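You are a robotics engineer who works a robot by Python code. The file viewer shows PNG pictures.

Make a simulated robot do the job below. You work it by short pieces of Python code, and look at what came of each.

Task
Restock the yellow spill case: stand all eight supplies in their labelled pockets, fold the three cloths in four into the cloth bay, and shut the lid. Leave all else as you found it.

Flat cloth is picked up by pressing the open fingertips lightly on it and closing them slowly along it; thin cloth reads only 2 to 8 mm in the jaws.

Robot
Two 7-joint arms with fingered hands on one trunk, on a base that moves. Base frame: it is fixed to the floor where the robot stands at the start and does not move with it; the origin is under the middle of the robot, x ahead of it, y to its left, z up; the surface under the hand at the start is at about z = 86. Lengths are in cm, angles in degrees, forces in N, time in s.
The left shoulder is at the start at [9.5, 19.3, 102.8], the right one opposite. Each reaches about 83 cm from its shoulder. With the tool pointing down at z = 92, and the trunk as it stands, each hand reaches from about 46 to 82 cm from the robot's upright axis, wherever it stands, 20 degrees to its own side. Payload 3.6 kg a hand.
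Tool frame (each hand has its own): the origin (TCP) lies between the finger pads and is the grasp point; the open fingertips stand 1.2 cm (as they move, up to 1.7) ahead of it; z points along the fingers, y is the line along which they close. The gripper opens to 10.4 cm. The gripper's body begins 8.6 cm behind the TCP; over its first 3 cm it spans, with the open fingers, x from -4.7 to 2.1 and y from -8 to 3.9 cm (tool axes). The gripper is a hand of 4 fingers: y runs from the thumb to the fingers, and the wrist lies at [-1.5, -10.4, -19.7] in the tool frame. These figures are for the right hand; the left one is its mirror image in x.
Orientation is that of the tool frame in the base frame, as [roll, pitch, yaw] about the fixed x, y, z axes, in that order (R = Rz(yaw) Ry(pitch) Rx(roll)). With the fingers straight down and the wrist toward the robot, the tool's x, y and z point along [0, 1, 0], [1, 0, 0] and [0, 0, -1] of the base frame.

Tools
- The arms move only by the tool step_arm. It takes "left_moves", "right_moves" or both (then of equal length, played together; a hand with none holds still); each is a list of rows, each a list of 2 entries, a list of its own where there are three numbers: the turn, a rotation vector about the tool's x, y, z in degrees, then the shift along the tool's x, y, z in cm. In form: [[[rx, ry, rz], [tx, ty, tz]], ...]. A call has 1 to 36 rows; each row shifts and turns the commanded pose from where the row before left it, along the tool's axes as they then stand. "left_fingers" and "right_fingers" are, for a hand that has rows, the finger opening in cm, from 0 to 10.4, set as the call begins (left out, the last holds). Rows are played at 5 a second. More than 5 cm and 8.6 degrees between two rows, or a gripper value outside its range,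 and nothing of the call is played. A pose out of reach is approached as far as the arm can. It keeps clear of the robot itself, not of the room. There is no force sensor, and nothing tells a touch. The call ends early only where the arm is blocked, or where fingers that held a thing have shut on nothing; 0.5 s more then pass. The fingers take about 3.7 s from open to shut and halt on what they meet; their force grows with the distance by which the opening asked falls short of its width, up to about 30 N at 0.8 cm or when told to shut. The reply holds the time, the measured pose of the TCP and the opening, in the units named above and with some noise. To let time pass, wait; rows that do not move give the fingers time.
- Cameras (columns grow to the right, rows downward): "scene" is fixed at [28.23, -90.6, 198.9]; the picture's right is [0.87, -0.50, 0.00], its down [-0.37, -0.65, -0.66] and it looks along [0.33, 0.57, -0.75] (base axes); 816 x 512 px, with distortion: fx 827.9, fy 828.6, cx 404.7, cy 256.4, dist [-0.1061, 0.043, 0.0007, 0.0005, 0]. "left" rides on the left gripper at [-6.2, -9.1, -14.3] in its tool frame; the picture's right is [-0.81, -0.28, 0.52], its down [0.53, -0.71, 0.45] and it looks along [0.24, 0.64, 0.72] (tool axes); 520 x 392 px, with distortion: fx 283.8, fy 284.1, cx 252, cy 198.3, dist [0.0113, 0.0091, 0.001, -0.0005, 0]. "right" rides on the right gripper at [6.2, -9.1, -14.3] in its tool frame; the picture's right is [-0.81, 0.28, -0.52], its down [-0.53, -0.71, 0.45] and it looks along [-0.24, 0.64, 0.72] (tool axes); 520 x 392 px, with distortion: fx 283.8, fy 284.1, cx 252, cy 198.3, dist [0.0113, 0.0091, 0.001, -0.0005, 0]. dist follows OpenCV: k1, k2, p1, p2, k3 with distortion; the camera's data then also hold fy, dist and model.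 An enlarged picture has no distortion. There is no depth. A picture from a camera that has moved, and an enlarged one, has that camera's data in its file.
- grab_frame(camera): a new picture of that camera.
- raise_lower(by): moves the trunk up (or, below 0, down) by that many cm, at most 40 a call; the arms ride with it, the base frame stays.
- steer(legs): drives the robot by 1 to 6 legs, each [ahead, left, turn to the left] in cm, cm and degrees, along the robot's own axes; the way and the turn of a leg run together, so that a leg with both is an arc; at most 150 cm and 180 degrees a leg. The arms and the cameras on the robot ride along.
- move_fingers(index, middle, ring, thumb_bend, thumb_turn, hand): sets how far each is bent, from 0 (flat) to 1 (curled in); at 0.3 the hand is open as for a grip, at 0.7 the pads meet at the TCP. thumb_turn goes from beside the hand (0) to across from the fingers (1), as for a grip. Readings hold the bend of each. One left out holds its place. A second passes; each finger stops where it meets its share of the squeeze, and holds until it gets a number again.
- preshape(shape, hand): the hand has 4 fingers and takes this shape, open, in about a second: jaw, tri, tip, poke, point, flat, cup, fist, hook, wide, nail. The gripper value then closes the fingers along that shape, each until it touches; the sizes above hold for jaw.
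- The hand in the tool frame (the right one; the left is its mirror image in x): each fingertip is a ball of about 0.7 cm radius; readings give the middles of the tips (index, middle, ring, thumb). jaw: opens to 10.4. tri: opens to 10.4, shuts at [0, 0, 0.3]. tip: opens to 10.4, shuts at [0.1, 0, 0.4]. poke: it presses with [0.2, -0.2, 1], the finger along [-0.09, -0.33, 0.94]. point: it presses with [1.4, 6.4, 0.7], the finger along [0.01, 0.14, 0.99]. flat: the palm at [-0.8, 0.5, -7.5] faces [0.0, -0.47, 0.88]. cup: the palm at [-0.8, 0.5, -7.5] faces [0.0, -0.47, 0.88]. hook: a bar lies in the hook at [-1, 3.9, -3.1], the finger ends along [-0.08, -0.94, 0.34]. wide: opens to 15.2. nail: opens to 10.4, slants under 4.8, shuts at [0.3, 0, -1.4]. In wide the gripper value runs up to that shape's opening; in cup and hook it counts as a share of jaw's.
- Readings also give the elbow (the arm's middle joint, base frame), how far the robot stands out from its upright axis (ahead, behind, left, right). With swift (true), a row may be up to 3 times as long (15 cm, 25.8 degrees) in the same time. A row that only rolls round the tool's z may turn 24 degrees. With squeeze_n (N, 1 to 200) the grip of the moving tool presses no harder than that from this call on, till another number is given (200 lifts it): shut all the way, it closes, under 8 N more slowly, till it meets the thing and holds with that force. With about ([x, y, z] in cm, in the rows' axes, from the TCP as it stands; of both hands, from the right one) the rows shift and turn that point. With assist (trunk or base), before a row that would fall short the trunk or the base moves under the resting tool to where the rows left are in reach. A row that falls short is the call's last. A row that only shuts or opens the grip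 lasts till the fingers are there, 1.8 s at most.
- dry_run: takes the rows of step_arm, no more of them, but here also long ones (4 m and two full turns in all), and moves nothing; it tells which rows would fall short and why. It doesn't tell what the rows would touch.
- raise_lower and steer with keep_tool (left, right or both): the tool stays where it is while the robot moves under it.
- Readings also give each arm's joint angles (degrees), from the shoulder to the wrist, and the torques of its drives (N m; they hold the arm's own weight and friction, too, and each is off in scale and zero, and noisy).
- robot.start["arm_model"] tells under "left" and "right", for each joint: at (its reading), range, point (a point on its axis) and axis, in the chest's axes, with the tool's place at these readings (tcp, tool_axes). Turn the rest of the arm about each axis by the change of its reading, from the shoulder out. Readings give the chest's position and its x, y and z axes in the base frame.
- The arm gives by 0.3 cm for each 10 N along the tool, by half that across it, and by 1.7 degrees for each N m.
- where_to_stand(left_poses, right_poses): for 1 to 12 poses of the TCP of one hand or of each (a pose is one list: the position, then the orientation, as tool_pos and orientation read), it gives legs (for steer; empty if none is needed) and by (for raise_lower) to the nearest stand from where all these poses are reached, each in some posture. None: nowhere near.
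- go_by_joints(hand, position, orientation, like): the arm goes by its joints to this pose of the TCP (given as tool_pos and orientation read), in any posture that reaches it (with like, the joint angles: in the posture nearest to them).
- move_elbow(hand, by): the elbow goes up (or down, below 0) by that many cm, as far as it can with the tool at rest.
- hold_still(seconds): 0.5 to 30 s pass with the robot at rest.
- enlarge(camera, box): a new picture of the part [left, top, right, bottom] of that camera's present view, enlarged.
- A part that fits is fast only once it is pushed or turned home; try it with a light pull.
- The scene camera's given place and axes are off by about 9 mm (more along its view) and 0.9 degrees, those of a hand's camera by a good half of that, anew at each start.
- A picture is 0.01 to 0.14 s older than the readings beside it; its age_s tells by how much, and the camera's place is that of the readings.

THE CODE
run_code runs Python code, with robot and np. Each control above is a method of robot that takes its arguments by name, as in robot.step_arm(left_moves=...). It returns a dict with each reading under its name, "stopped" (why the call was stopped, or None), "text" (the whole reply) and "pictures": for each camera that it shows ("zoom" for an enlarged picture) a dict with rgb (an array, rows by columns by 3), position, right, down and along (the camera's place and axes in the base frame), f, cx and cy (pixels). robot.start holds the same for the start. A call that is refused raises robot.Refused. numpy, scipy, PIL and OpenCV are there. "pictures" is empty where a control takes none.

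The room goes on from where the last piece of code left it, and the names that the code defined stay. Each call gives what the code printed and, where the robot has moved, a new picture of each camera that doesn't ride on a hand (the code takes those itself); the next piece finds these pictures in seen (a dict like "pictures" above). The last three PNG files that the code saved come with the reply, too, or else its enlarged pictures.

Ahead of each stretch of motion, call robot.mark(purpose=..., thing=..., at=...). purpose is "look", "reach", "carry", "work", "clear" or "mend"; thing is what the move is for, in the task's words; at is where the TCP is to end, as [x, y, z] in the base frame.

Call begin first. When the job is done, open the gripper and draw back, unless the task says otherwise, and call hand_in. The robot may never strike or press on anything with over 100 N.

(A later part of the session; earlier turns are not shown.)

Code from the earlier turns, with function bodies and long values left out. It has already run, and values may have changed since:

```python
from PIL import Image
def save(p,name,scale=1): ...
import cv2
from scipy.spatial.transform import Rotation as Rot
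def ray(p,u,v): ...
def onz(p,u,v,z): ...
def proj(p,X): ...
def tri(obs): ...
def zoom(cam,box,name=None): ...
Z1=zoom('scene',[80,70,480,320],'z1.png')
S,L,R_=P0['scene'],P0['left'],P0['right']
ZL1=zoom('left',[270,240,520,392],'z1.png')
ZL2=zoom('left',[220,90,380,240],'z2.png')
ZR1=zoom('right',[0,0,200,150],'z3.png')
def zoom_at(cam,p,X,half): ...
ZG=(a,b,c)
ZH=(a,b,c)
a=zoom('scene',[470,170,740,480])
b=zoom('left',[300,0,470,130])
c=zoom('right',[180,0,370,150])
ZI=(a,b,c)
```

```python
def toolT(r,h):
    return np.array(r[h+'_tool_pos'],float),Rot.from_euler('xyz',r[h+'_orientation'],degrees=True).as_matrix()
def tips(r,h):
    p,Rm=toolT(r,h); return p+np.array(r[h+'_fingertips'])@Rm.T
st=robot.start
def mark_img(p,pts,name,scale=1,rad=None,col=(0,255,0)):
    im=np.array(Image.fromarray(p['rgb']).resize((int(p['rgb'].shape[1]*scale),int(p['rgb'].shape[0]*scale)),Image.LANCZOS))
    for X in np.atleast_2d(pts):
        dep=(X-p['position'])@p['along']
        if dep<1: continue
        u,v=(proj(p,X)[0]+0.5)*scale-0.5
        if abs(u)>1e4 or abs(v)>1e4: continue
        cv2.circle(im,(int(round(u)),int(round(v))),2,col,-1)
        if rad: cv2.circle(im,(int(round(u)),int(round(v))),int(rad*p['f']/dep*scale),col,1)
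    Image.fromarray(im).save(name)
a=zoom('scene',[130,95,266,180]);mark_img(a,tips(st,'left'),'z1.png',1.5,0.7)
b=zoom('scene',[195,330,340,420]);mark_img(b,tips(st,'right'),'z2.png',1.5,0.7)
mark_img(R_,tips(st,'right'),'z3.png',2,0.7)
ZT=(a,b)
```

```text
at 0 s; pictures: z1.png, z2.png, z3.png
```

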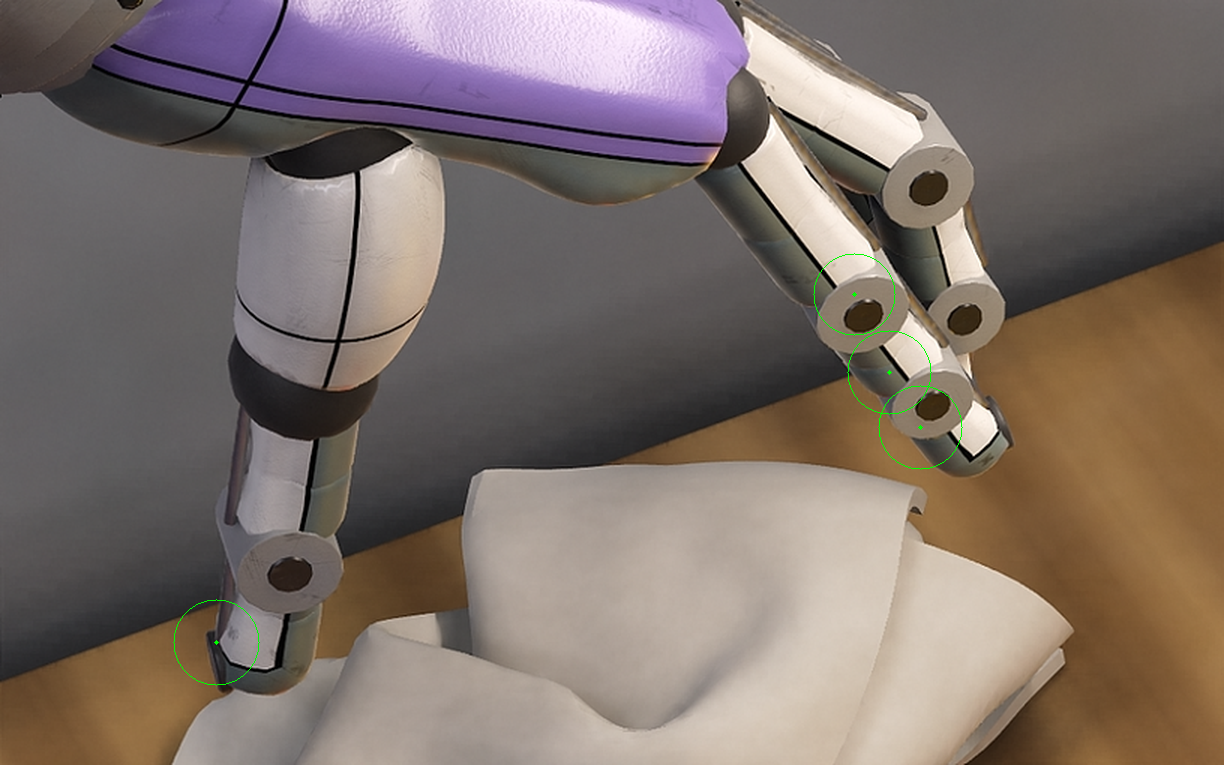

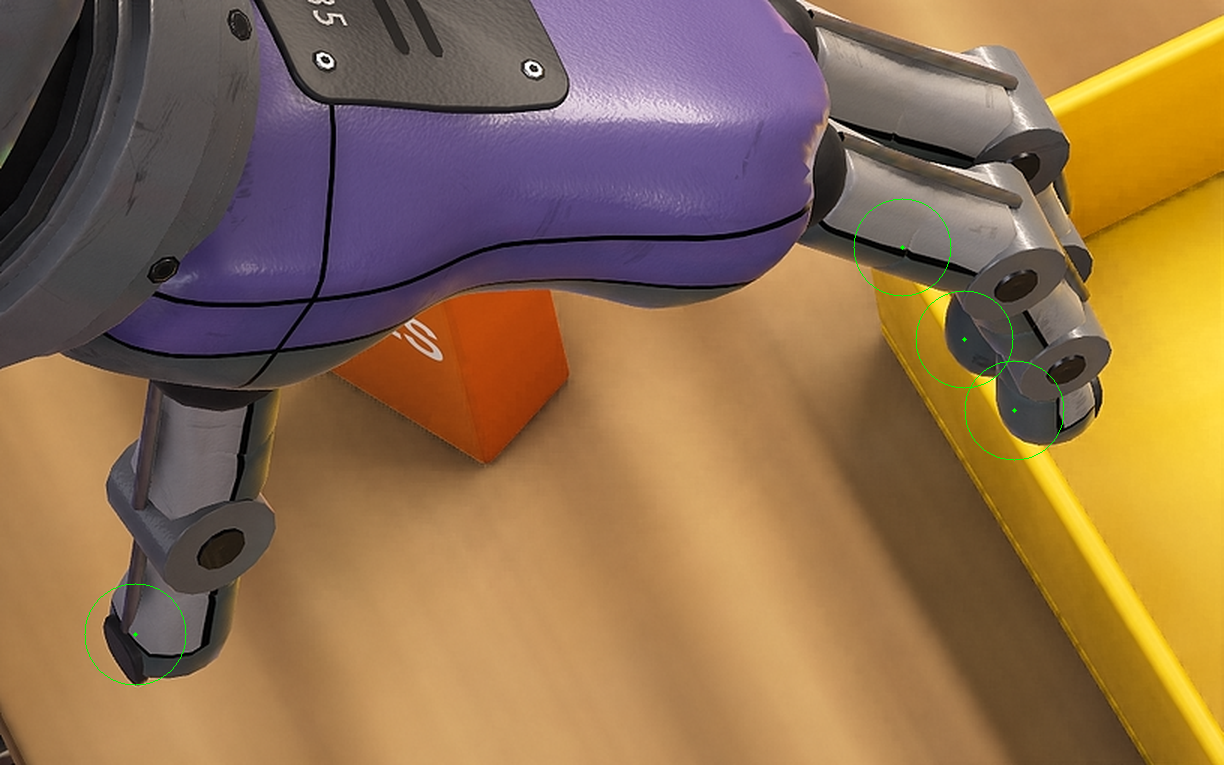

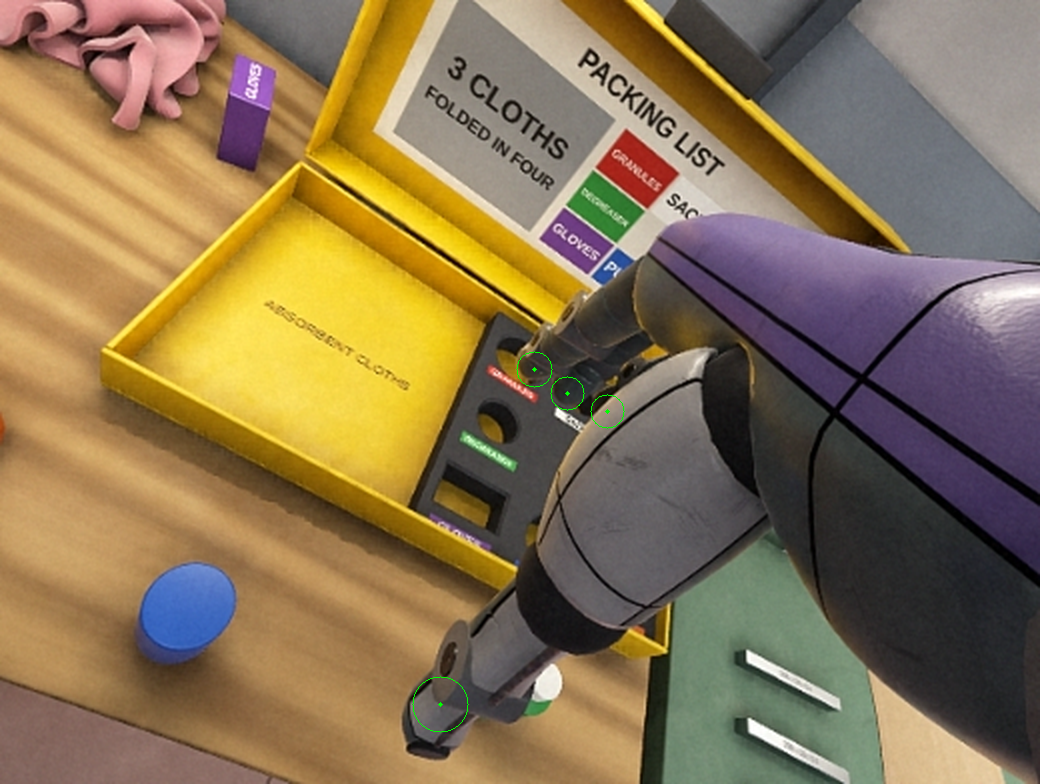

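```python
from scipy.optimize import least_squares
CAL={'scene':np.zeros(6),'left':np.zeros(6),'right':np.zeros(6)}
def corr(p,cam,d=None):
    d=CAL[cam] if d is None else d
    Rc=np.stack([p['right'],p['down'],p['along']],1).astype(float)
    U,_,Vt=np.linalg.svd(Rc);Rc=U@Vt
    R2=Rc@Rot.from_rotvec(np.radians(d[3:])).as_matrix()
    q=dict(p);q['position']=np.array(p['position'])+Rc@d[:3]
    q['right'],q['down'],q['along']=R2[:,0],R2[:,1],R2[:,2]
    return q
OBS=[] # (name,cam,pic,u,v,sigma in mrad)
FIX={}
def ob(name,cam,p,u,v,s=1,sig=1.5):
    q={k:v for k,v in p.items() if k!='rgb'}
    OBS.append((name,cam,q,(u+0.5)/s-0.5,(v+0.5)/s-0.5,sig))
def ob3(name,Z,sc,pts):
    for cam,p,s,uv in zip(('scene','left','right'),Z,sc,pts):
        if uv is not None: ob(name,cam,p,uv[0],uv[1],s,1.0 if cam=='scene' else 1.5)
ob3('gA',ZG,(1,2,2),[(207,228),(405,424),(323,278)])
ob3('gB',ZG,(1,2,2),[(308,279),(535,255),(534,368)])
ob3('gC',ZG,(1,2,2),[(425,153),(259,168),(569,161)])
ob3('gD',ZG,(1,2,2),[(326,102),(135,325),(366,73)])
ob3('gAb',ZG,(1,2,2),[(206,404),(554,695),(255,623)])
ob3('gBb',ZG,(1,2,2),[(303,456),(669,547),(453,690)])
ob3('caseBL',ZG,(1,2,2),[(375,439),(798,232),(688,627)])
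ob3('txtA',ZH,(1,2,2),[(180,96),(647,380),(526,236)])
ob3('txtO',ZH,(1,2,2),[(375,353),(936,192),(860,419)])
ob3('txtO1',ZH,(1,2,2),[(243,163),(729,319),(631,282)])
ob3('caseFL',ZH,(1,2,2),[None,(789,670),(61,359)])
ob3('caseFLb',ZH,(1,2,2),[None,(793,729),(60,464)])
ob3('pBL',ZI,(2,2,2),[(521,326),(301,502),(56,341)])
ob3('grBL',ZI,(2,2,2),[(544,334),(336,438),(108,342)])
ob3('grBR',ZI,(2,2,2),[(760,576),(853,64),(468,604)])
ob3('grTR',ZI,(2,2,2),[(849,365),None,(692,311)])
ob3('glBL',ZI,(2,2,2),[(777,596),(894,33),(491,624)])
ob3('rTR',ZI,(2,2,2),[(979,494),None,(860,451)])
ob3('rTL',ZI,(2,2,2),[(870,385),None,(721,334)])
ob('greenTop','scene',Z1,391,337);ob('greenTop','left',ZL1,51,120,1,2.5)
ob('red1Top','scene',Z1,243,375,1,1.5);ob('red1Top','left',ZL1,88,330,1,3)
ob('red2Top','scene',Z1,287,463,1,1.5);ob('red2Top','left',ZL1,260,258,1,3)
ob('blueTop','scene',S,523,901,2,1.5);ob('blueTop','right',R_,188,603,2,3)
tl,tr=tips(st,'left'),tips(st,'right')
for n,X,p,uv in [('lt',tl[3],ZT[0],(266,646)),('li',tl[0],ZT[0],(963,432)),('rt',tr[3],ZT[1],(176,628)),('rr',tr[2],ZT[1],(1045,395))]:
    FIX[n]=X;ob(n,'scene',p,uv[0],uv[1],1.5,1.8)
ob('rt','right',R_,433,718,2,12)
FIX['ri']=tr[0];ob('ri','right',R_,535,362,2,10)
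ob('lt','left',L,533,738,2,12);ob('li','left',L,443,380,2,10)
SAMEZ=[['gAb','gBb','caseFLb'],['gA','gB','gC','gD'],['caseBL','caseFL'],['txtA','txtO','txtO1'],['red1Top','red2Top'],['grBL','grBR']]
def BA(verbose=True):
    names=sorted({o[0] for o in OBS}-set(FIX))
    X0=[tri([(corr(o[2],o[1]),o[3],o[4]) for o in OBS if o[0]==n])[0] for n in names]
    cams=['scene','left','right']
    pre=[]
    for n,cam,p,u,v,s in OBS:
        o,d=ray(p,u,v);Rc=np.stack([p['right'],p['down'],p['along']],1).astype(float)
        U,_,Vt=np.linalg.svd(Rc);Rc=U@Vt
        dc=Rc.T@d;pre.append((n,cams.index(cam),o,Rc,dc,s))
    def res(x):
        D=x[:18].reshape(3,6);P=dict(zip(names,x[18:].reshape(-1,3)));P.update(FIX);r=[]
        RR=[Rot.from_rotvec(np.radians(d[3:])).as_matrix() for d in D]
        for n,ci,o,Rc,dc,s in pre:
            c=RR[ci].T@(Rc.T@(P[n]-o)-D[ci,:3]);c/=np.linalg.norm(c)
            r+=list((c-dc)*1000/s)
        r+=list(D[0]/[.5,.5,.9,.55,.55,.55])+list(D[1]/[.3,.3,.4,.3,.3,.3])+list(D[2]/[.3,.3,.4,.3,.3,.3])
        for g in SAMEZ:
            g=[n for n in g if n in P]
            z=np.array([P[n][2] for n in g]);r+=list((z-z.mean())/0.08)
        return np.array(r)
    x0=np.concatenate([CAL[c] for c in cams]+X0)
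    s=least_squares(res,x0,loss='soft_l1',f_scale=2)
    cov=np.linalg.inv(s.jac.T@s.jac);sd=np.sqrt(np.diag(cov))
    for i,c in enumerate(cams):
        CAL[c]=s.x[6*i:6*i+6].copy();print(c,CAL[c],'+-',sd[6*i:6*i+6])
    P=dict(zip(names,s.x[18:].reshape(-1,3)))
    r=res(s.x)[:3*len(OBS)].reshape(-1,3)
    if verbose:
        for n in names+list(FIX): print(n,P.get(n,FIX.get(n)),[round(float(np.linalg.norm(r[i])),1) for i,o in enumerate(OBS) if o[0]==n])
    return P
PT=BA()
```

```text
scene [-0.11  0.09 -0.71  0.09 -0.18 -0.2 ] +- [0.37 0.35 0.53 0.18 0.2  0.2 ]
left [ 0.72 -0.23  0.07  0.31  0.66 -0.17] +- [0.18 0.17 0.2  0.23 0.28 0.18]
right [ 0.06  0.03  0.57 -0.23 -0.34 -0.04] +- [0.15 0.16 0.21 0.21 0.23 0.16]
blueTop [ 38.28 -30.58  92.16] [0.3, 0.2]
caseBL [ 77.76 -15.9   91.1 ] [0.4, 0.3, 0.1]
caseFL [ 50.23 -16.53  91.08] [0.4, 0.5]
caseFLb [ 50.04 -16.63  86.15] [0.1, 0.1]
gA [76.24 -8.87 94.1 ] [0.3, 0.2, 0.4]
gAb [76.29 -8.86 86.16] [0.1, 0.3, 0.3]
gB [ 77.72 -12.02  94.09] [0.0, 0.3, 0.4]
gBb [ 77.81 -11.99  86.15] [0.1, 0.5, 0.6]
gC [83.22 -9.46 94.1 ] [0.3, 0.2, 0.1]
gD [81.73 -6.28 94.09] [0.2, 0.1, 0.2]
glBL [ 85.12 -40.3   95.6 ] [0.3, 0.1, 0.3]
grBL [ 84.58 -21.42  95.67] [0.2, 0.2, 0.3]
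grBR [ 85.08 -39.    95.66] [0.2, 0.6, 0.4]
grTR [ 87.5  -38.87 109.78] [0.2, 0.2]
greenTop [55.31  5.43 95.08] [0.2, 0.1]
pBL [ 84.38 -19.68  94.48] [0.9, 0.2, 0.4]
rTL [ 87.57 -40.24 109.79] [0.2, 0.1]
rTR [ 87.85 -47.2  109.75] [0.2, 0.2]
red1Top [42.83  8.84 93.83] [0.6, 0.3]
red2Top [42.58 -2.31 93.84] [0.7, 0.4]
txtA [ 63.7  -21.36  86.55] [0.4, 0.8, 1.1]
txtO [ 64.49 -33.15  86.55] [1.2, 0.5, 0.4]
txtO1 [ 64.21 -24.83  86.62] [0.3, 1.2, 1.0]
lt [ 40.08   1.92 120.51] [0.1, 1.1]
li [ 51.83   1.34 120.43] [0.2, 1.3]
rt [ 33.44 -37.12 118.04] [0.5, 0.9]
rr [ 45.26 -39.92 118.25] [0.7]
ri [ 45.11 -36.51 118.  ] [0.7]
at 0 s; pictures: none, as the robot has not moved
```

```python
def ortho(p,z,xr,yr,res=0.1,grid=5,name=None):
    # picture: up = +x, left = +y
    xs=np.arange(xr[1],xr[0],-res);ys=np.arange(yr[1],yr[0],-res)
    YY,XX=np.meshgrid(ys,xs)
    X=np.stack([XX.ravel(),YY.ravel(),np.full(XX.size,z)],1)-p['position']
    c=np.stack([X@p['right'],X@p['down'],X@p['along']],1)
    x=c[:,0]/c[:,2];y=c[:,1]/c[:,2]
    d=p.get('dist',None)
    if d is not None:
        r2=x*x+y*y;k=1+d[0]*r2+d[1]*r2*r2
        x,y=x*k+2*d[2]*x*y+d[3]*(r2+2*x*x),y*k+d[2]*(r2+2*y*y)+2*d[3]*x*y
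    u=(x*p['f']+p['cx']);v=(y*p.get('fy',p['f'])+p['cy']);u[c[:,2]<1]=-10
    im=cv2.remap(p['rgb'],u.reshape(XX.shape).astype(np.float32),v.reshape(XX.shape).astype(np.float32),cv2.INTER_CUBIC)
    if grid:
        o=im.copy()
        for gx in np.arange(np.ceil(xr[0]/grid)*grid,xr[1],grid):
            r=int(round((xr[1]-gx)/res));cv2.line(o,(0,r),(im.shape[1],r),(0,255,255),1)
        for gy in np.arange(np.ceil(yr[0]/grid)*grid,yr[1],grid):
            r=int(round((yr[1]-gy)/res));cv2.line(o,(r,0),(r,im.shape[0]),(0,255,255),1)
        im=cv2.addWeighted(im,0.75,o,0.25,0)
        for gx in np.arange(np.ceil(xr[0]/grid)*grid,xr[1],grid):
            r=int(round((xr[1]-gx)/res));cv2.putText(im,'%g'%gx,(2,r-2),0,0.4,(0,255,255),1)
        for gy in np.arange(np.ceil(yr[0]/grid)*grid,yr[1],grid):
            r=int(round((yr[1]-gy)/res));cv2.putText(im,'%g'%gy,(r+2,12),0,0.4,(0,255,255),1)
    if name: Image.fromarray(im).save(name)
    return im
Sc=corr(S,'scene');Rc_=corr(R_,'right');Lc=corr(L,'left')
ortho(Sc,86.1,(20,100),(-80,65),0.1,5,'z1.png')
ortho(Rc_,86.1,(20,100),(-100,10),0.1,5,'z2.png')
ZP=zoom('scene',[370,385,630,512]);save(ZP,'z3.png',2)
```

```text
at 0 s; pictures: z1.png, z2.png, z3.png
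```

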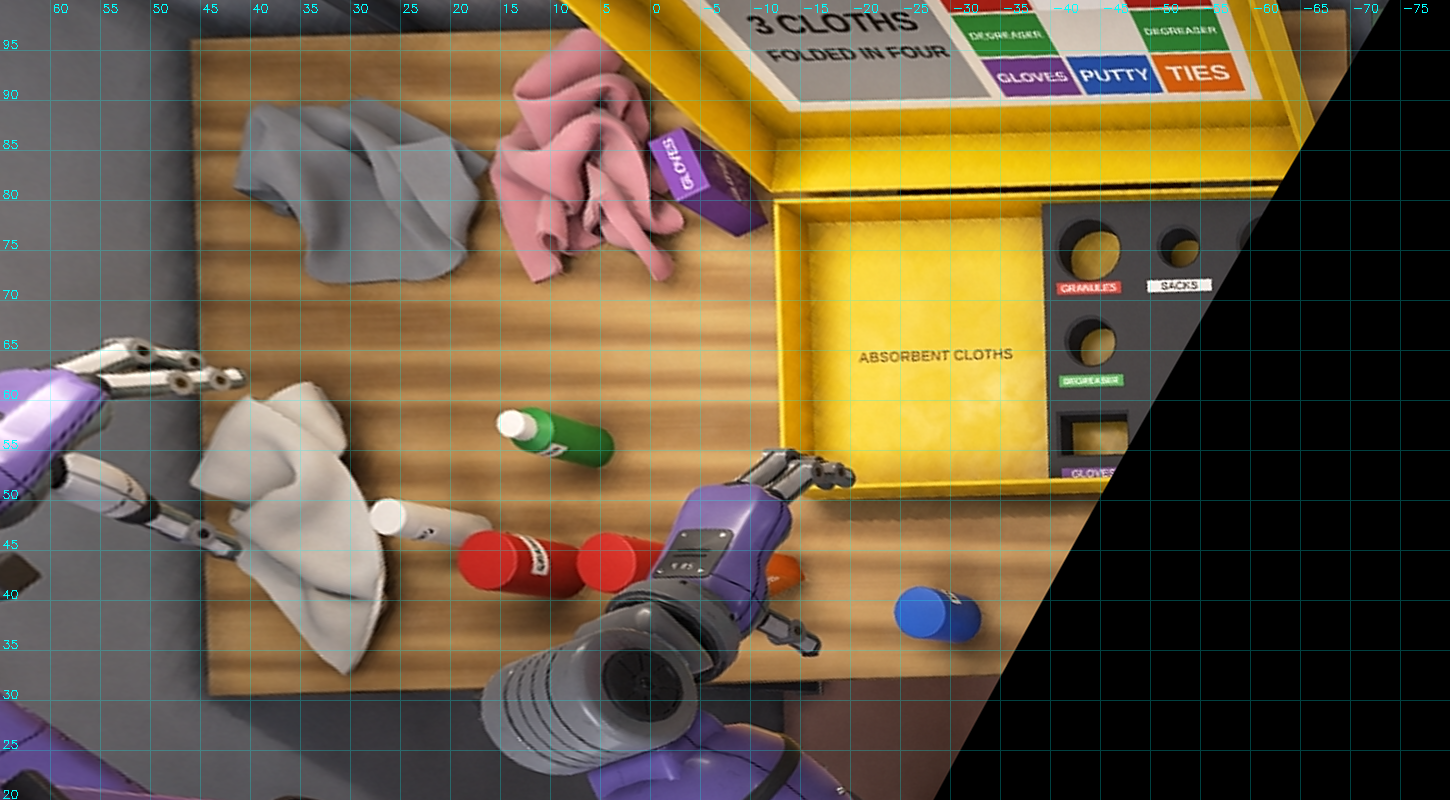

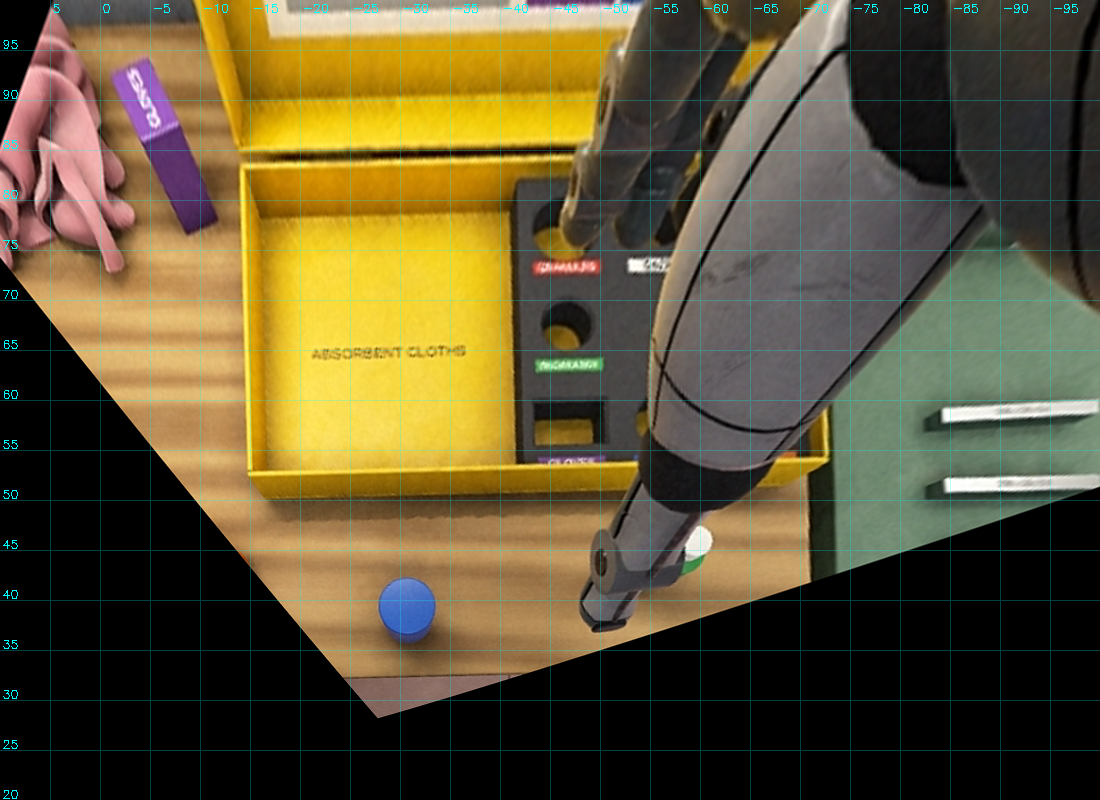

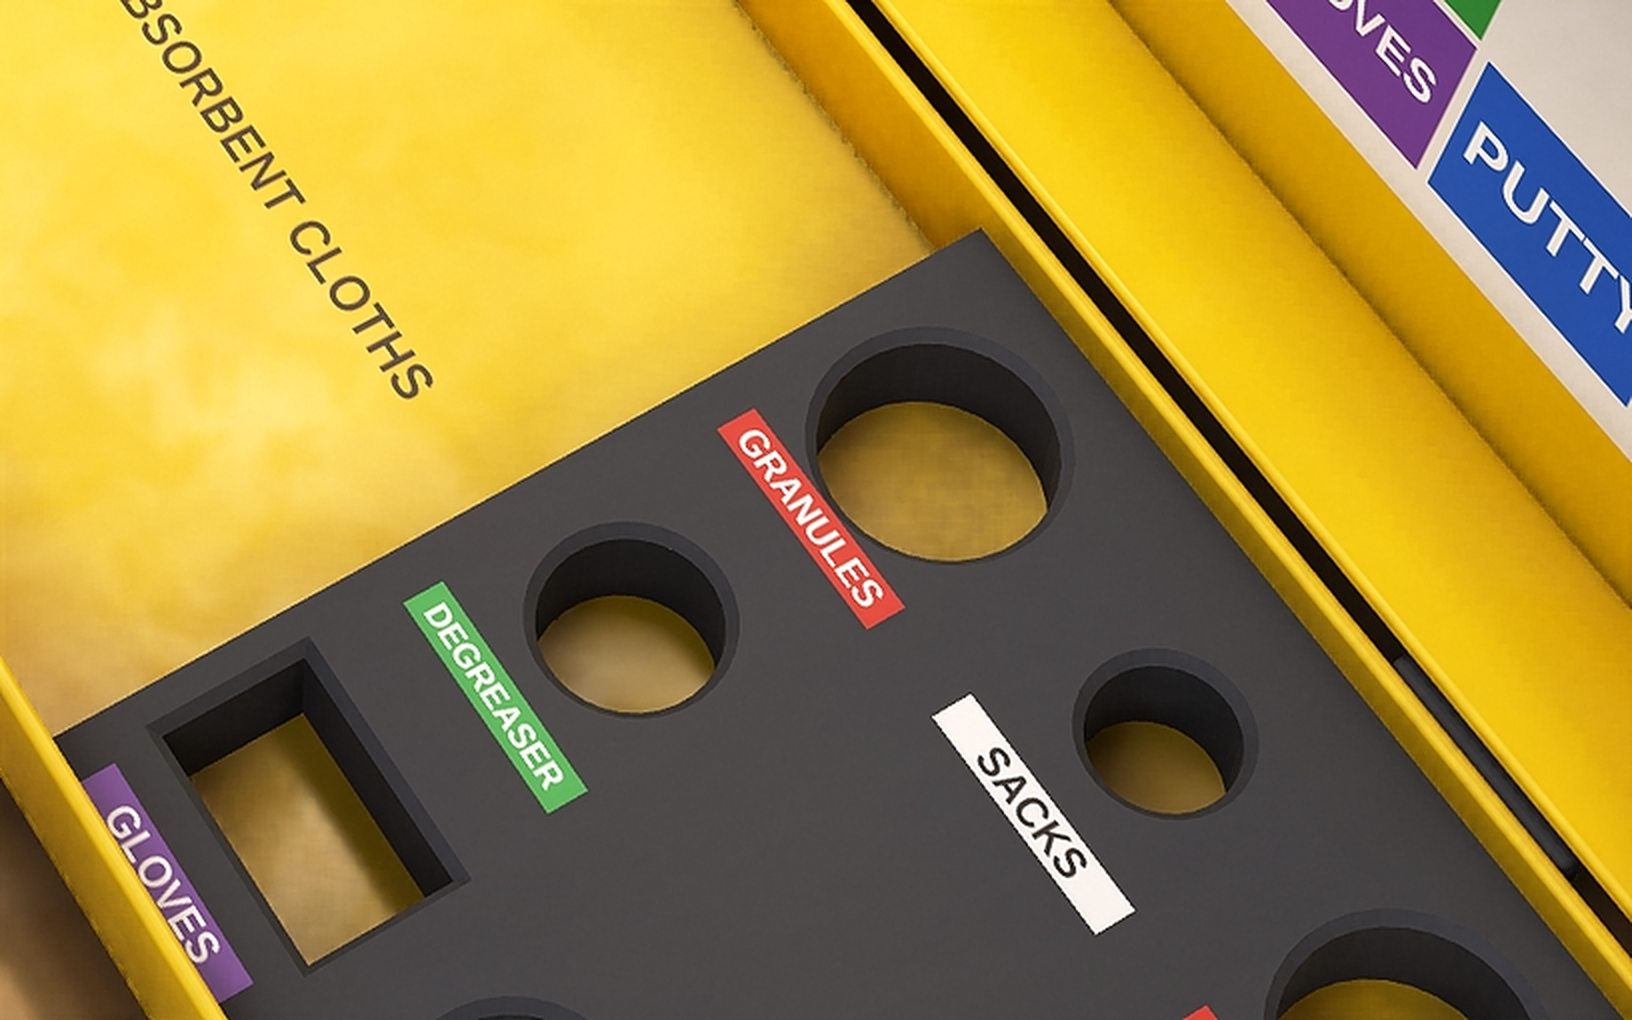

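```python
ZP2=zoom('right',[195,145,305,285]);save(ZP2,'z1.png',2)
ZP3=zoom('right',[230,295,350,375]);save(ZP3,'z2.png',2)
ZS=zoom('scene',[170,195,310,310]);save(ZS,'z3.png',2)
```

```text
at 0 s; pictures: z1.png, z2.png, z3.png
```

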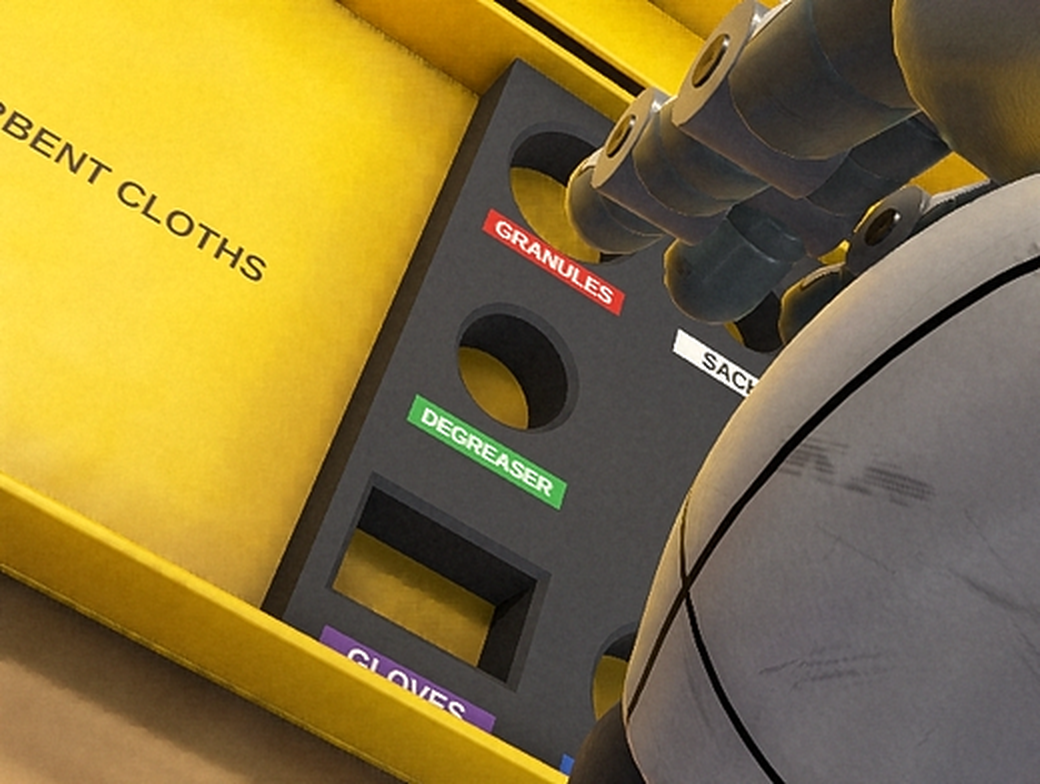

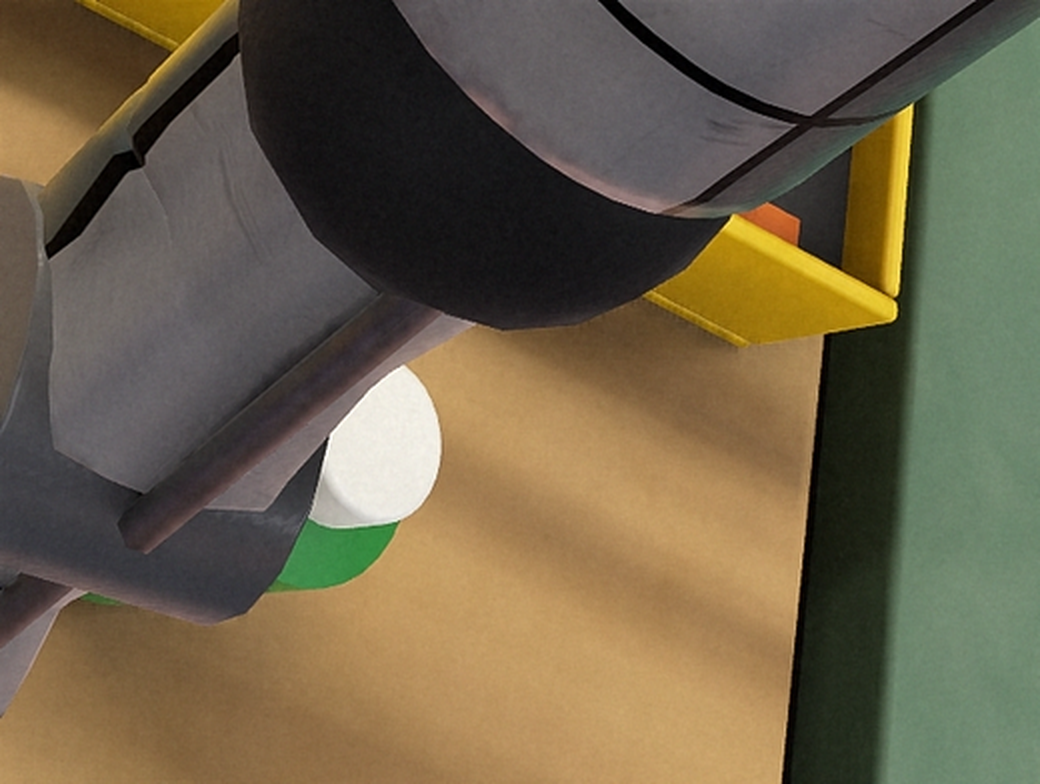

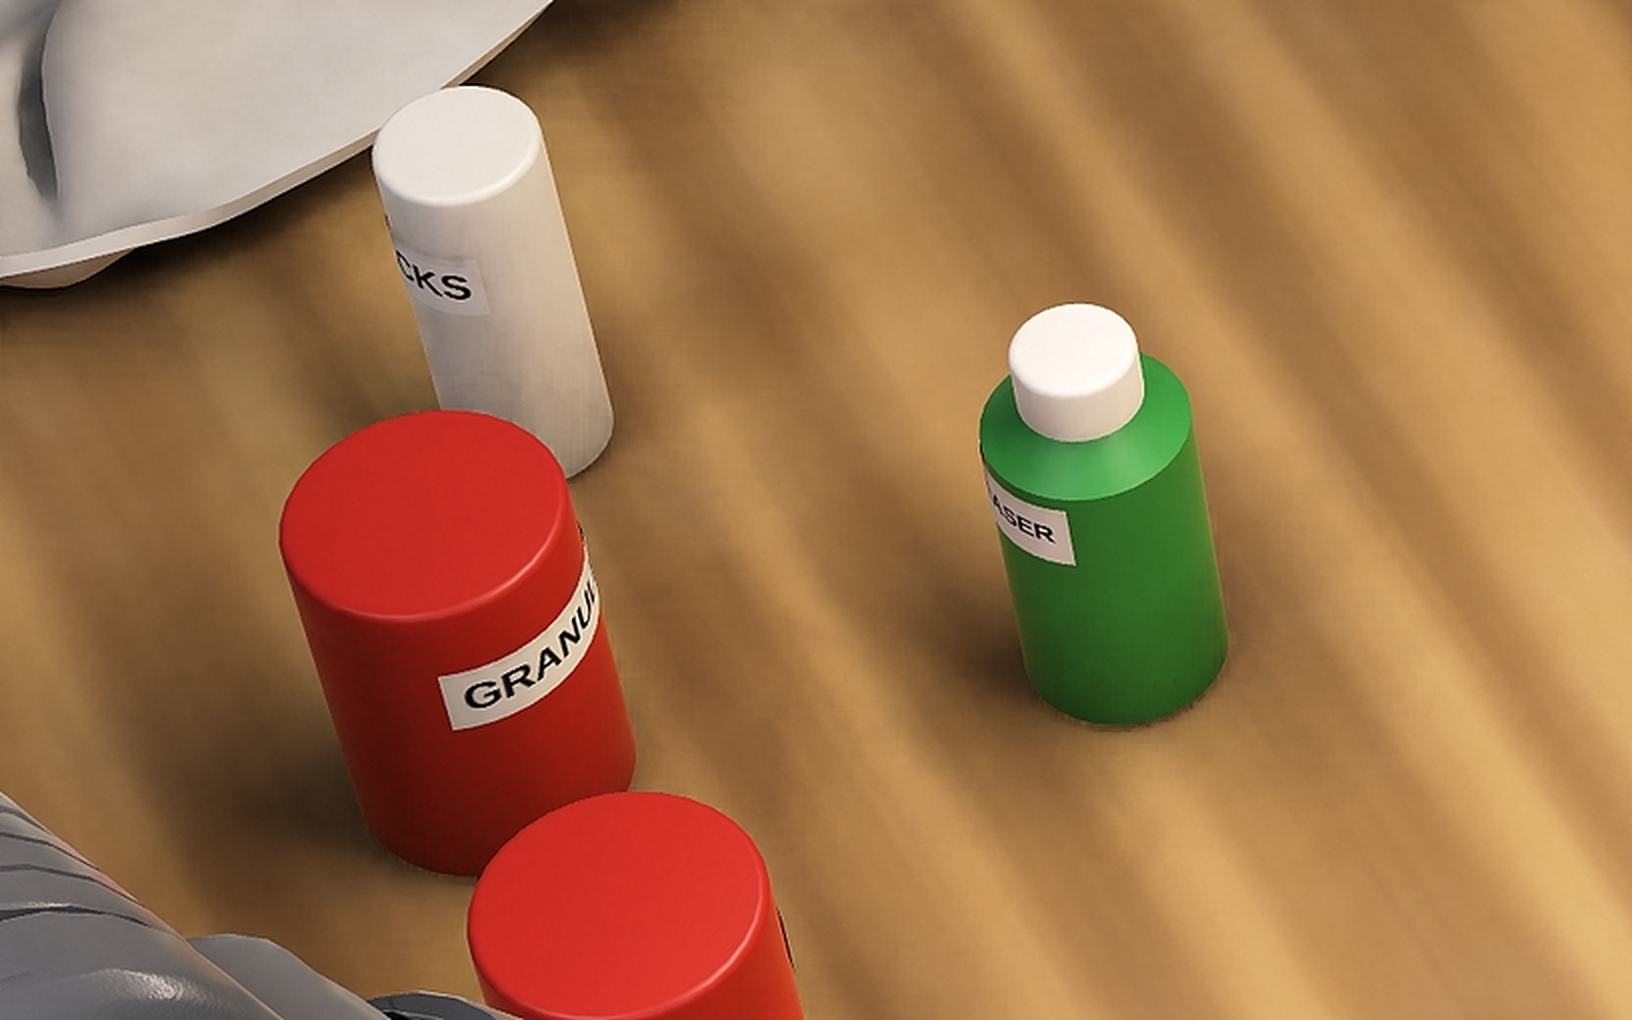

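```python
for n,s_,r_ in [('lgTL',(754,408),(490,209)),('lgBL',(717,429),(482,230)),('lgTR',(905,607),(625,292)),('lgBR',(869,629),(620,316)),
                ('ldTL',(441,582),(416,395)),('ldBL',(403,603),(407,421)),('ldTR',(588,791),(566,483)),('ldBR',(550,813),(561,509)),
                ('lsTL',(970,694),(677,329)),('lsBL',(932,717),(672,352)),('lvTL',(114,764),(326,625)),('lvTR',(253,985),(495,717)),('foamBL',(981,228),(517,58))]:
    ob(n,'scene',ZP,*s_,2,0.7);ob(n,'right',ZP2,*r_,2,1.2)
SAMEZ.append(['lgTL','lgBL','lgTR','lgBR','ldTL','ldBL','ldTR','ldBR','lsTL','lsBL','lvTL','lvTR'])
ob('ri','right',ZP2,612,207,2,6)
FIX['rm']=tr[1];ob('rm','right',ZP2,713,275,2,6)
PT=BA()
def circ(p,pts,z,s=1):
    X=np.array([onz(p,(u+.5)/s-.5,(v+.5)/s-.5,z)[:2] for u,v in pts])
    A=np.c_[2*X,np.ones(len(X))];c=np.linalg.lstsq(A,(X**2).sum(1),rcond=None)[0]
    r=np.sqrt(c[2]+c[0]**2+c[1]**2)
    return c[:2],round(2*r,2),np.linalg.norm(X-c[:2],axis=1)-r
zf=PT['lgTL'][2]
q=corr(ZP,'scene')
print('G1 outer',circ(q,[(805,440),(925,326),(1075,460),(950,567),(1030,365),(850,525)],zf,2))
print('G1 inner',circ(q,[(817,445),(925,343),(1061,460),(950,562),(1025,378),(853,520)],zf-0.3,2))
print('D1 outer',circ(q,[(523,615),(625,520),(740,622),(635,718)],zf,2))
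print('D1 inner',circ(q,[(536,617),(625,538),(726,622),(635,713)],zf-.3,2))
print('S outer',circ(q,[(1072,722),(1155,648),(1259,745),(1175,821)],zf,2))
print('S inner',circ(q,[(1084,726),(1155,666),(1245,745),(1175,815)],zf-.3,2))
print('G2 outer',circ(q,[(1265,1010),(1290,950),(1385,908),(1480,942),(1540,1015)],zf,2))
for uv in [(146,727),(308,637),(471,880),(306,976)]: print('gl out',onz(q,uv[0]/2,uv[1]/2,zf))
for uv in [(162,735),(305,657),(455,880),(308,966)]: print('gl in',onz(q,uv[0]/2,uv[1]/2,zf-.3))
q=corr(ZS,'scene');ZTAB=PT['gAb'][2]
print('green bot',circ(q,[(1025,675),(1060,712),(1120,725),(1190,705),(1227,650)],ZTAB+.1,2))
for z in (94.1,95.1): 
    print(z,'green cap',circ(q,[(1009,355),(1078,303),(1138,348),(1070,398)],z,2))
    print(z,'red1',circ(q,[(280,540),(440,410),(566,490),(410,622)],z-.1,2))
    print(z,'red2',circ(q,[(468,925),(635,792),(768,885),(600,1018)],z-.1,2))
    print(z,'white',circ(q,[(373,160),(470,86),(543,135),(445,207)],z-.1,2))
print('green sh',circ(q,[(980,430),(1080,500),(1192,410),(1150,478),(1010,482)],92.6,2))
print('red1 bot',circ(q,[(368,825),(410,865),(470,877),(625,787),(636,755)],ZTAB+.1,2))
print('white bot',circ(q,[(570,477),(600,456),(614,425)],ZTAB+.1,2), onz(q,614/2,425/2,ZTAB))
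q=corr(ZP3,'right');print('green2',onz(q,372/2,438/2,95.1),'case FR',onz(q,897/2,308/2,91.1),onz(q,747/2,347/2,86.15))
q=corr(ZL1,'left')
for z in (93.1,94.1): print('ties',[onz(q,*uv,z) for uv in [(449,131),(507,159),(465,230),(406,197)]])
print([onz(q,*uv,ZTAB) for uv in [(403,219),(451,247)]])
```

```text
scene [-0.11  0.05 -0.81  0.06 -0.17 -0.16] +- [0.37 0.35 0.5  0.17 0.2  0.18]
left [ 0.72 -0.25  0.07  0.3   0.7  -0.17] +- [0.18 0.17 0.19 0.21 0.27 0.17]
right [ 0.12  0.06  0.59 -0.23 -0.36 -0.05] +- [0.1  0.11 0.15 0.2  0.2  0.16]
blueTop [ 38.25 -30.65  92.23] [0.4, 0.3]
caseBL [ 77.77 -15.95  91.08] [0.4, 0.3, 0.2]
caseFL [ 50.23 -16.58  91.06] [0.4, 0.5]
caseFLb [ 50.03 -16.68  86.13] [0.1, 0.1]
foamBL [ 78.02 -40.95  89.76] [0.1, 0.1]
gA [76.24 -8.92 94.08] [0.3, 0.2, 0.4]
gAb [76.29 -8.9  86.14] [0.1, 0.3, 0.3]
gB [ 77.73 -12.07  94.07] [0.0, 0.3, 0.4]
gBb [ 77.81 -12.04  86.13] [0.1, 0.5, 0.6]
gC [83.23 -9.51 94.08] [0.3, 0.2, 0.1]
gD [81.74 -6.32 94.07] [0.2, 0.1, 0.2]
glBL [ 85.12 -40.36  95.58] [0.2, 0.2, 0.3]
grBL [ 84.59 -21.48  95.65] [0.2, 0.2, 0.3]
grBR [ 85.08 -39.05  95.64] [0.2, 0.6, 0.3]
grTR [ 87.51 -38.93 109.76] [0.3, 0.2]
greenTop [55.31  5.4  95.09] [0.2, 0.1]
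ldBL [ 60.19 -42.7   89.8 ] [0.3, 0.2]
ldBR [ 60.42 -48.91  89.82] [0.3, 0.3]
ldTL [ 61.28 -42.64  89.79] [0.1, 0.1]
ldTR [ 61.49 -48.82  89.79] [0.2, 0.2]
lgBL [ 69.18 -42.45  89.8 ] [0.1, 0.1]
lgBR [ 69.38 -48.69  89.82] [0.4, 0.3]
lgTL [ 70.28 -42.41  89.8 ] [0.1, 0.1]
lgTR [ 70.5  -48.58  89.82] [0.6, 0.6]
lsBL [ 69.37 -51.22  89.79] [0.3, 0.3]
lsTL [ 70.5  -51.16  89.79] [0.2, 0.2]
lvTL [ 52.33 -42.9   89.8 ] [0.0, 0.0]
lvTR [ 52.48 -49.06  89.79] [0.2, 0.2]
pBL [ 84.39 -19.73  94.45] [0.9, 0.2, 0.4]
rTL [ 87.59 -40.3  109.77] [0.2, 0.2]
rTR [ 87.86 -47.26 109.72] [0.1, 0.1]
red1Top [42.82  8.8  93.85] [0.5, 0.3]
red2Top [42.57 -2.34 93.86] [0.7, 0.4]
txtA [ 63.69 -21.41  86.54] [0.4, 0.8, 1.1]
txtO [ 64.48 -33.2   86.55] [1.2, 0.5, 0.5]
txtO1 [ 64.19 -24.89  86.62] [0.3, 1.1, 0.9]
lt [ 40.08   1.92 120.51] [0.1, 1.1]
li [ 51.83   1.34 120.43] [0.2, 1.3]
rt [ 33.44 -37.12 118.04] [0.5, 0.8]
rr [ 45.26 -39.92 118.25] [0.6]
ri [ 45.11 -36.51 118.  ] [0.4, 0.5]
rm [ 45.24 -38.24 117.82] [0.3]
G1 outer (array([ 73.65, -45.44]), np.float64(6.48), array([ 0.01,  0.02, -0.01,  0.04, -0.01, -0.04]))
G1 inner (array([ 73.68, -45.44]), np.float64(5.92), array([ 0.  , -0.01, -0.05,  0.04,  0.04, -0.02]))
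D1 outer (array([ 64.7 , -45.65]), np.float64(5.1), array([-0.,  0., -0.,  0.]))
D1 inner (array([ 64.69, -45.67]), np.float64(4.5), array([-0.01,  0.01, -0.01,  0.01]))
S outer (array([ 73.86, -54.21]), np.float64(4.31), array([-0.01,  0.01, -0.01,  0.01]))
S inner (array([ 73.87, -54.23]), np.float64(3.72), array([-0.,  0., -0.,  0.]))
G2 outer (array([ 74.07, -62.84]), np.float64(6.25), array([-0.01,  0.01,  0.02, -0.03,  0.02]))
gl out [ 53.42 -42.47  89.8 ]
gl out [ 57.83 -42.35  89.8 ]
gl out [ 58.01 -49.38  89.8 ]
gl out [ 53.62 -49.5   89.8 ]
gl in [ 53.71 -42.7   89.5 ]
gl in [ 57.59 -42.62  89.5 ]
gl in [ 57.78 -49.09  89.5 ]
gl in [ 53.84 -49.21  89.5 ]
green bot (array([55.3 ,  5.43]), np.float64(4.21), array([ 0.02, -0.02, -0.02,  0.03, -0.02]))
94.1 green cap (array([55.61,  6.4 ]), np.float64(2.56), array([-0.01,  0.01, -0.01,  0.01]))
94.1 red1 (array([42.91,  8.68]), np.float64(5.51), array([-0.01,  0.01, -0.01,  0.01]))
94.1 red2 (array([42.71, -2.32]), np.float64(5.44), array([ 0.03, -0.03,  0.03, -0.03]))
94.1 white (array([47.  , 17.92]), np.float64(3.44), array([-0.01,  0.01, -0.01,  0.01]))
95.1 green cap (array([55.35,  5.48]), np.float64(2.54), array([-0.01,  0.01, -0.01,  0.01]))
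95.1 red1 (array([42.77,  7.74]), np.float64(5.46), array([-0.01,  0.01, -0.01,  0.01]))
95.1 red2 (array([42.57, -3.16]), np.float64(5.38), array([ 0.03, -0.03,  0.03, -0.03]))
95.1 white (array([46.82, 16.89]), np.float64(3.4), array([-0.01,  0.01, -0.01,  0.01]))
green sh (array([55.45,  5.88]), np.float64(4.2), array([-0.  ,  0.01,  0.  , -0.01, -0.  ]))
red1 bot (array([42.89,  8.67]), np.float64(5.52), array([-0.02,  0.03,  0.  , -0.05,  0.04]))
white bot (array([46.97, 17.06]), np.float64(3.1), array([-0., -0., -0.])) [48.41 16.53 86.14]
green2 [ 42.86 -54.07  95.1 ] case FR [ 51.6  -68.43  91.1 ] [ 51.45 -68.68  86.15]
ties [array([ 44.41, -14.64,  93.1 ]), array([ 42.14, -15.84,  93.1 ]), array([ 40.07, -11.99,  93.1 ]), array([ 42.43, -10.72,  93.1 ])]
ties [array([ 44.24, -14.42,  94.1 ]), array([ 42.01, -15.58,  94.1 ]), array([ 40.  , -11.82,  94.1 ]), array([ 42.3 , -10.59,  94.1 ])]
[array([ 42.34, -10.7 ,  86.14]), array([ 40.09, -11.9 ,  86.14])]
at 0 s; pictures: none, as the robot has not moved
```

```python
def O(yaw=0,tilt=0,side=0):
    # fingers down; yaw: direction of tool y (thumb->fingers); tilt>0: fingers point outward (away along y); side: lean about tool y
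    R0=np.array([[0,1,0],[1,0,0],[0,0,-1.]]).T
    return Rot.from_euler('z',yaw,degrees=True).as_matrix()@R0@Rot.from_euler('x',-tilt,degrees=True).as_matrix()@Rot.from_euler('y',side,degrees=True).as_matrix()
def eul(Rm): return [float(a) for a in Rot.from_matrix(Rm).as_euler('xyz',degrees=True)]
def pose(p,Rm): return [float(a) for a in p]+eul(Rm)
print(O(0,20)[:,2])
SUP={'red1':(42.9,8.7),'red2':(42.7,-2.3),'sacks':(46.85,16.9),'green1':(55.3,5.43),'green2':(42.9,-54.1),'gloves':(79.73,-9.2),'ties':(42.2,-13.25),'putty':(38.25,-30.65)}
POC={'G1':(73.67,-45.44),'G2':(74.1,-63.0),'S':(73.87,-54.22),'D1':(64.7,-45.66),'D2':(65.1,-63.2),'GL':(55.72,-45.92),'P':(55.9,-54.7),'T':(56.1,-63.4)}
def wts(**k):
    r=robot.where_to_stand(**k);return r['text']
print(wts(right_poses=[pose((*POC['G2'],93),O(-15))]))
print(wts(right_poses=[pose((*POC['G2'],93),O(-15)),pose((*SUP['sacks'],93),O(45)),pose((*SUP['putty'],91),O(0)),pose((*SUP['green2'],92),O(0))]))
print(wts(right_poses=[pose((*POC['G2'],93),O(-15)),pose((*SUP['sacks'],93),O(45)),pose((*SUP['putty'],91),O(0)),pose((*SUP['green2'],92),O(0)),pose((*SUP['gloves'],93),O(25))]))
print(wts(left_poses=[pose((*SUP['gloves'],93),O(-65))]))
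print(wts(left_poses=[pose((*SUP['gloves'],93),O(25))]))
print(robot.dry_run(right_moves=[[[0,0,0],[0,0,20]]])['text'])
```

```text
[ 0.34  0.   -0.94]
legs: [[22.5, -7.5, 0.0]]
by: 0.0
legs: [[30.0, 0.0, 0.0], [0.0, 0.0, 30.0]]
by: 20.0
legs: [[30.0, 0.0, 0.0], [0.0, 0.0, 30.0]]
by: 20.0
legs: [[22.5, -7.5, 0.0]]
by: 0.0
legs: [[22.5, -7.5, 0.0]]
by: 0.0
every row is in reach
right fingertips at the last pose, as now bent (base frame): [[45.1, -36.5, 98.0], [45.2, -38.2, 97.9], [45.2, -39.9, 98.3], [33.4, -37.1, 98.1]]
at 0 s; pictures: scene
```

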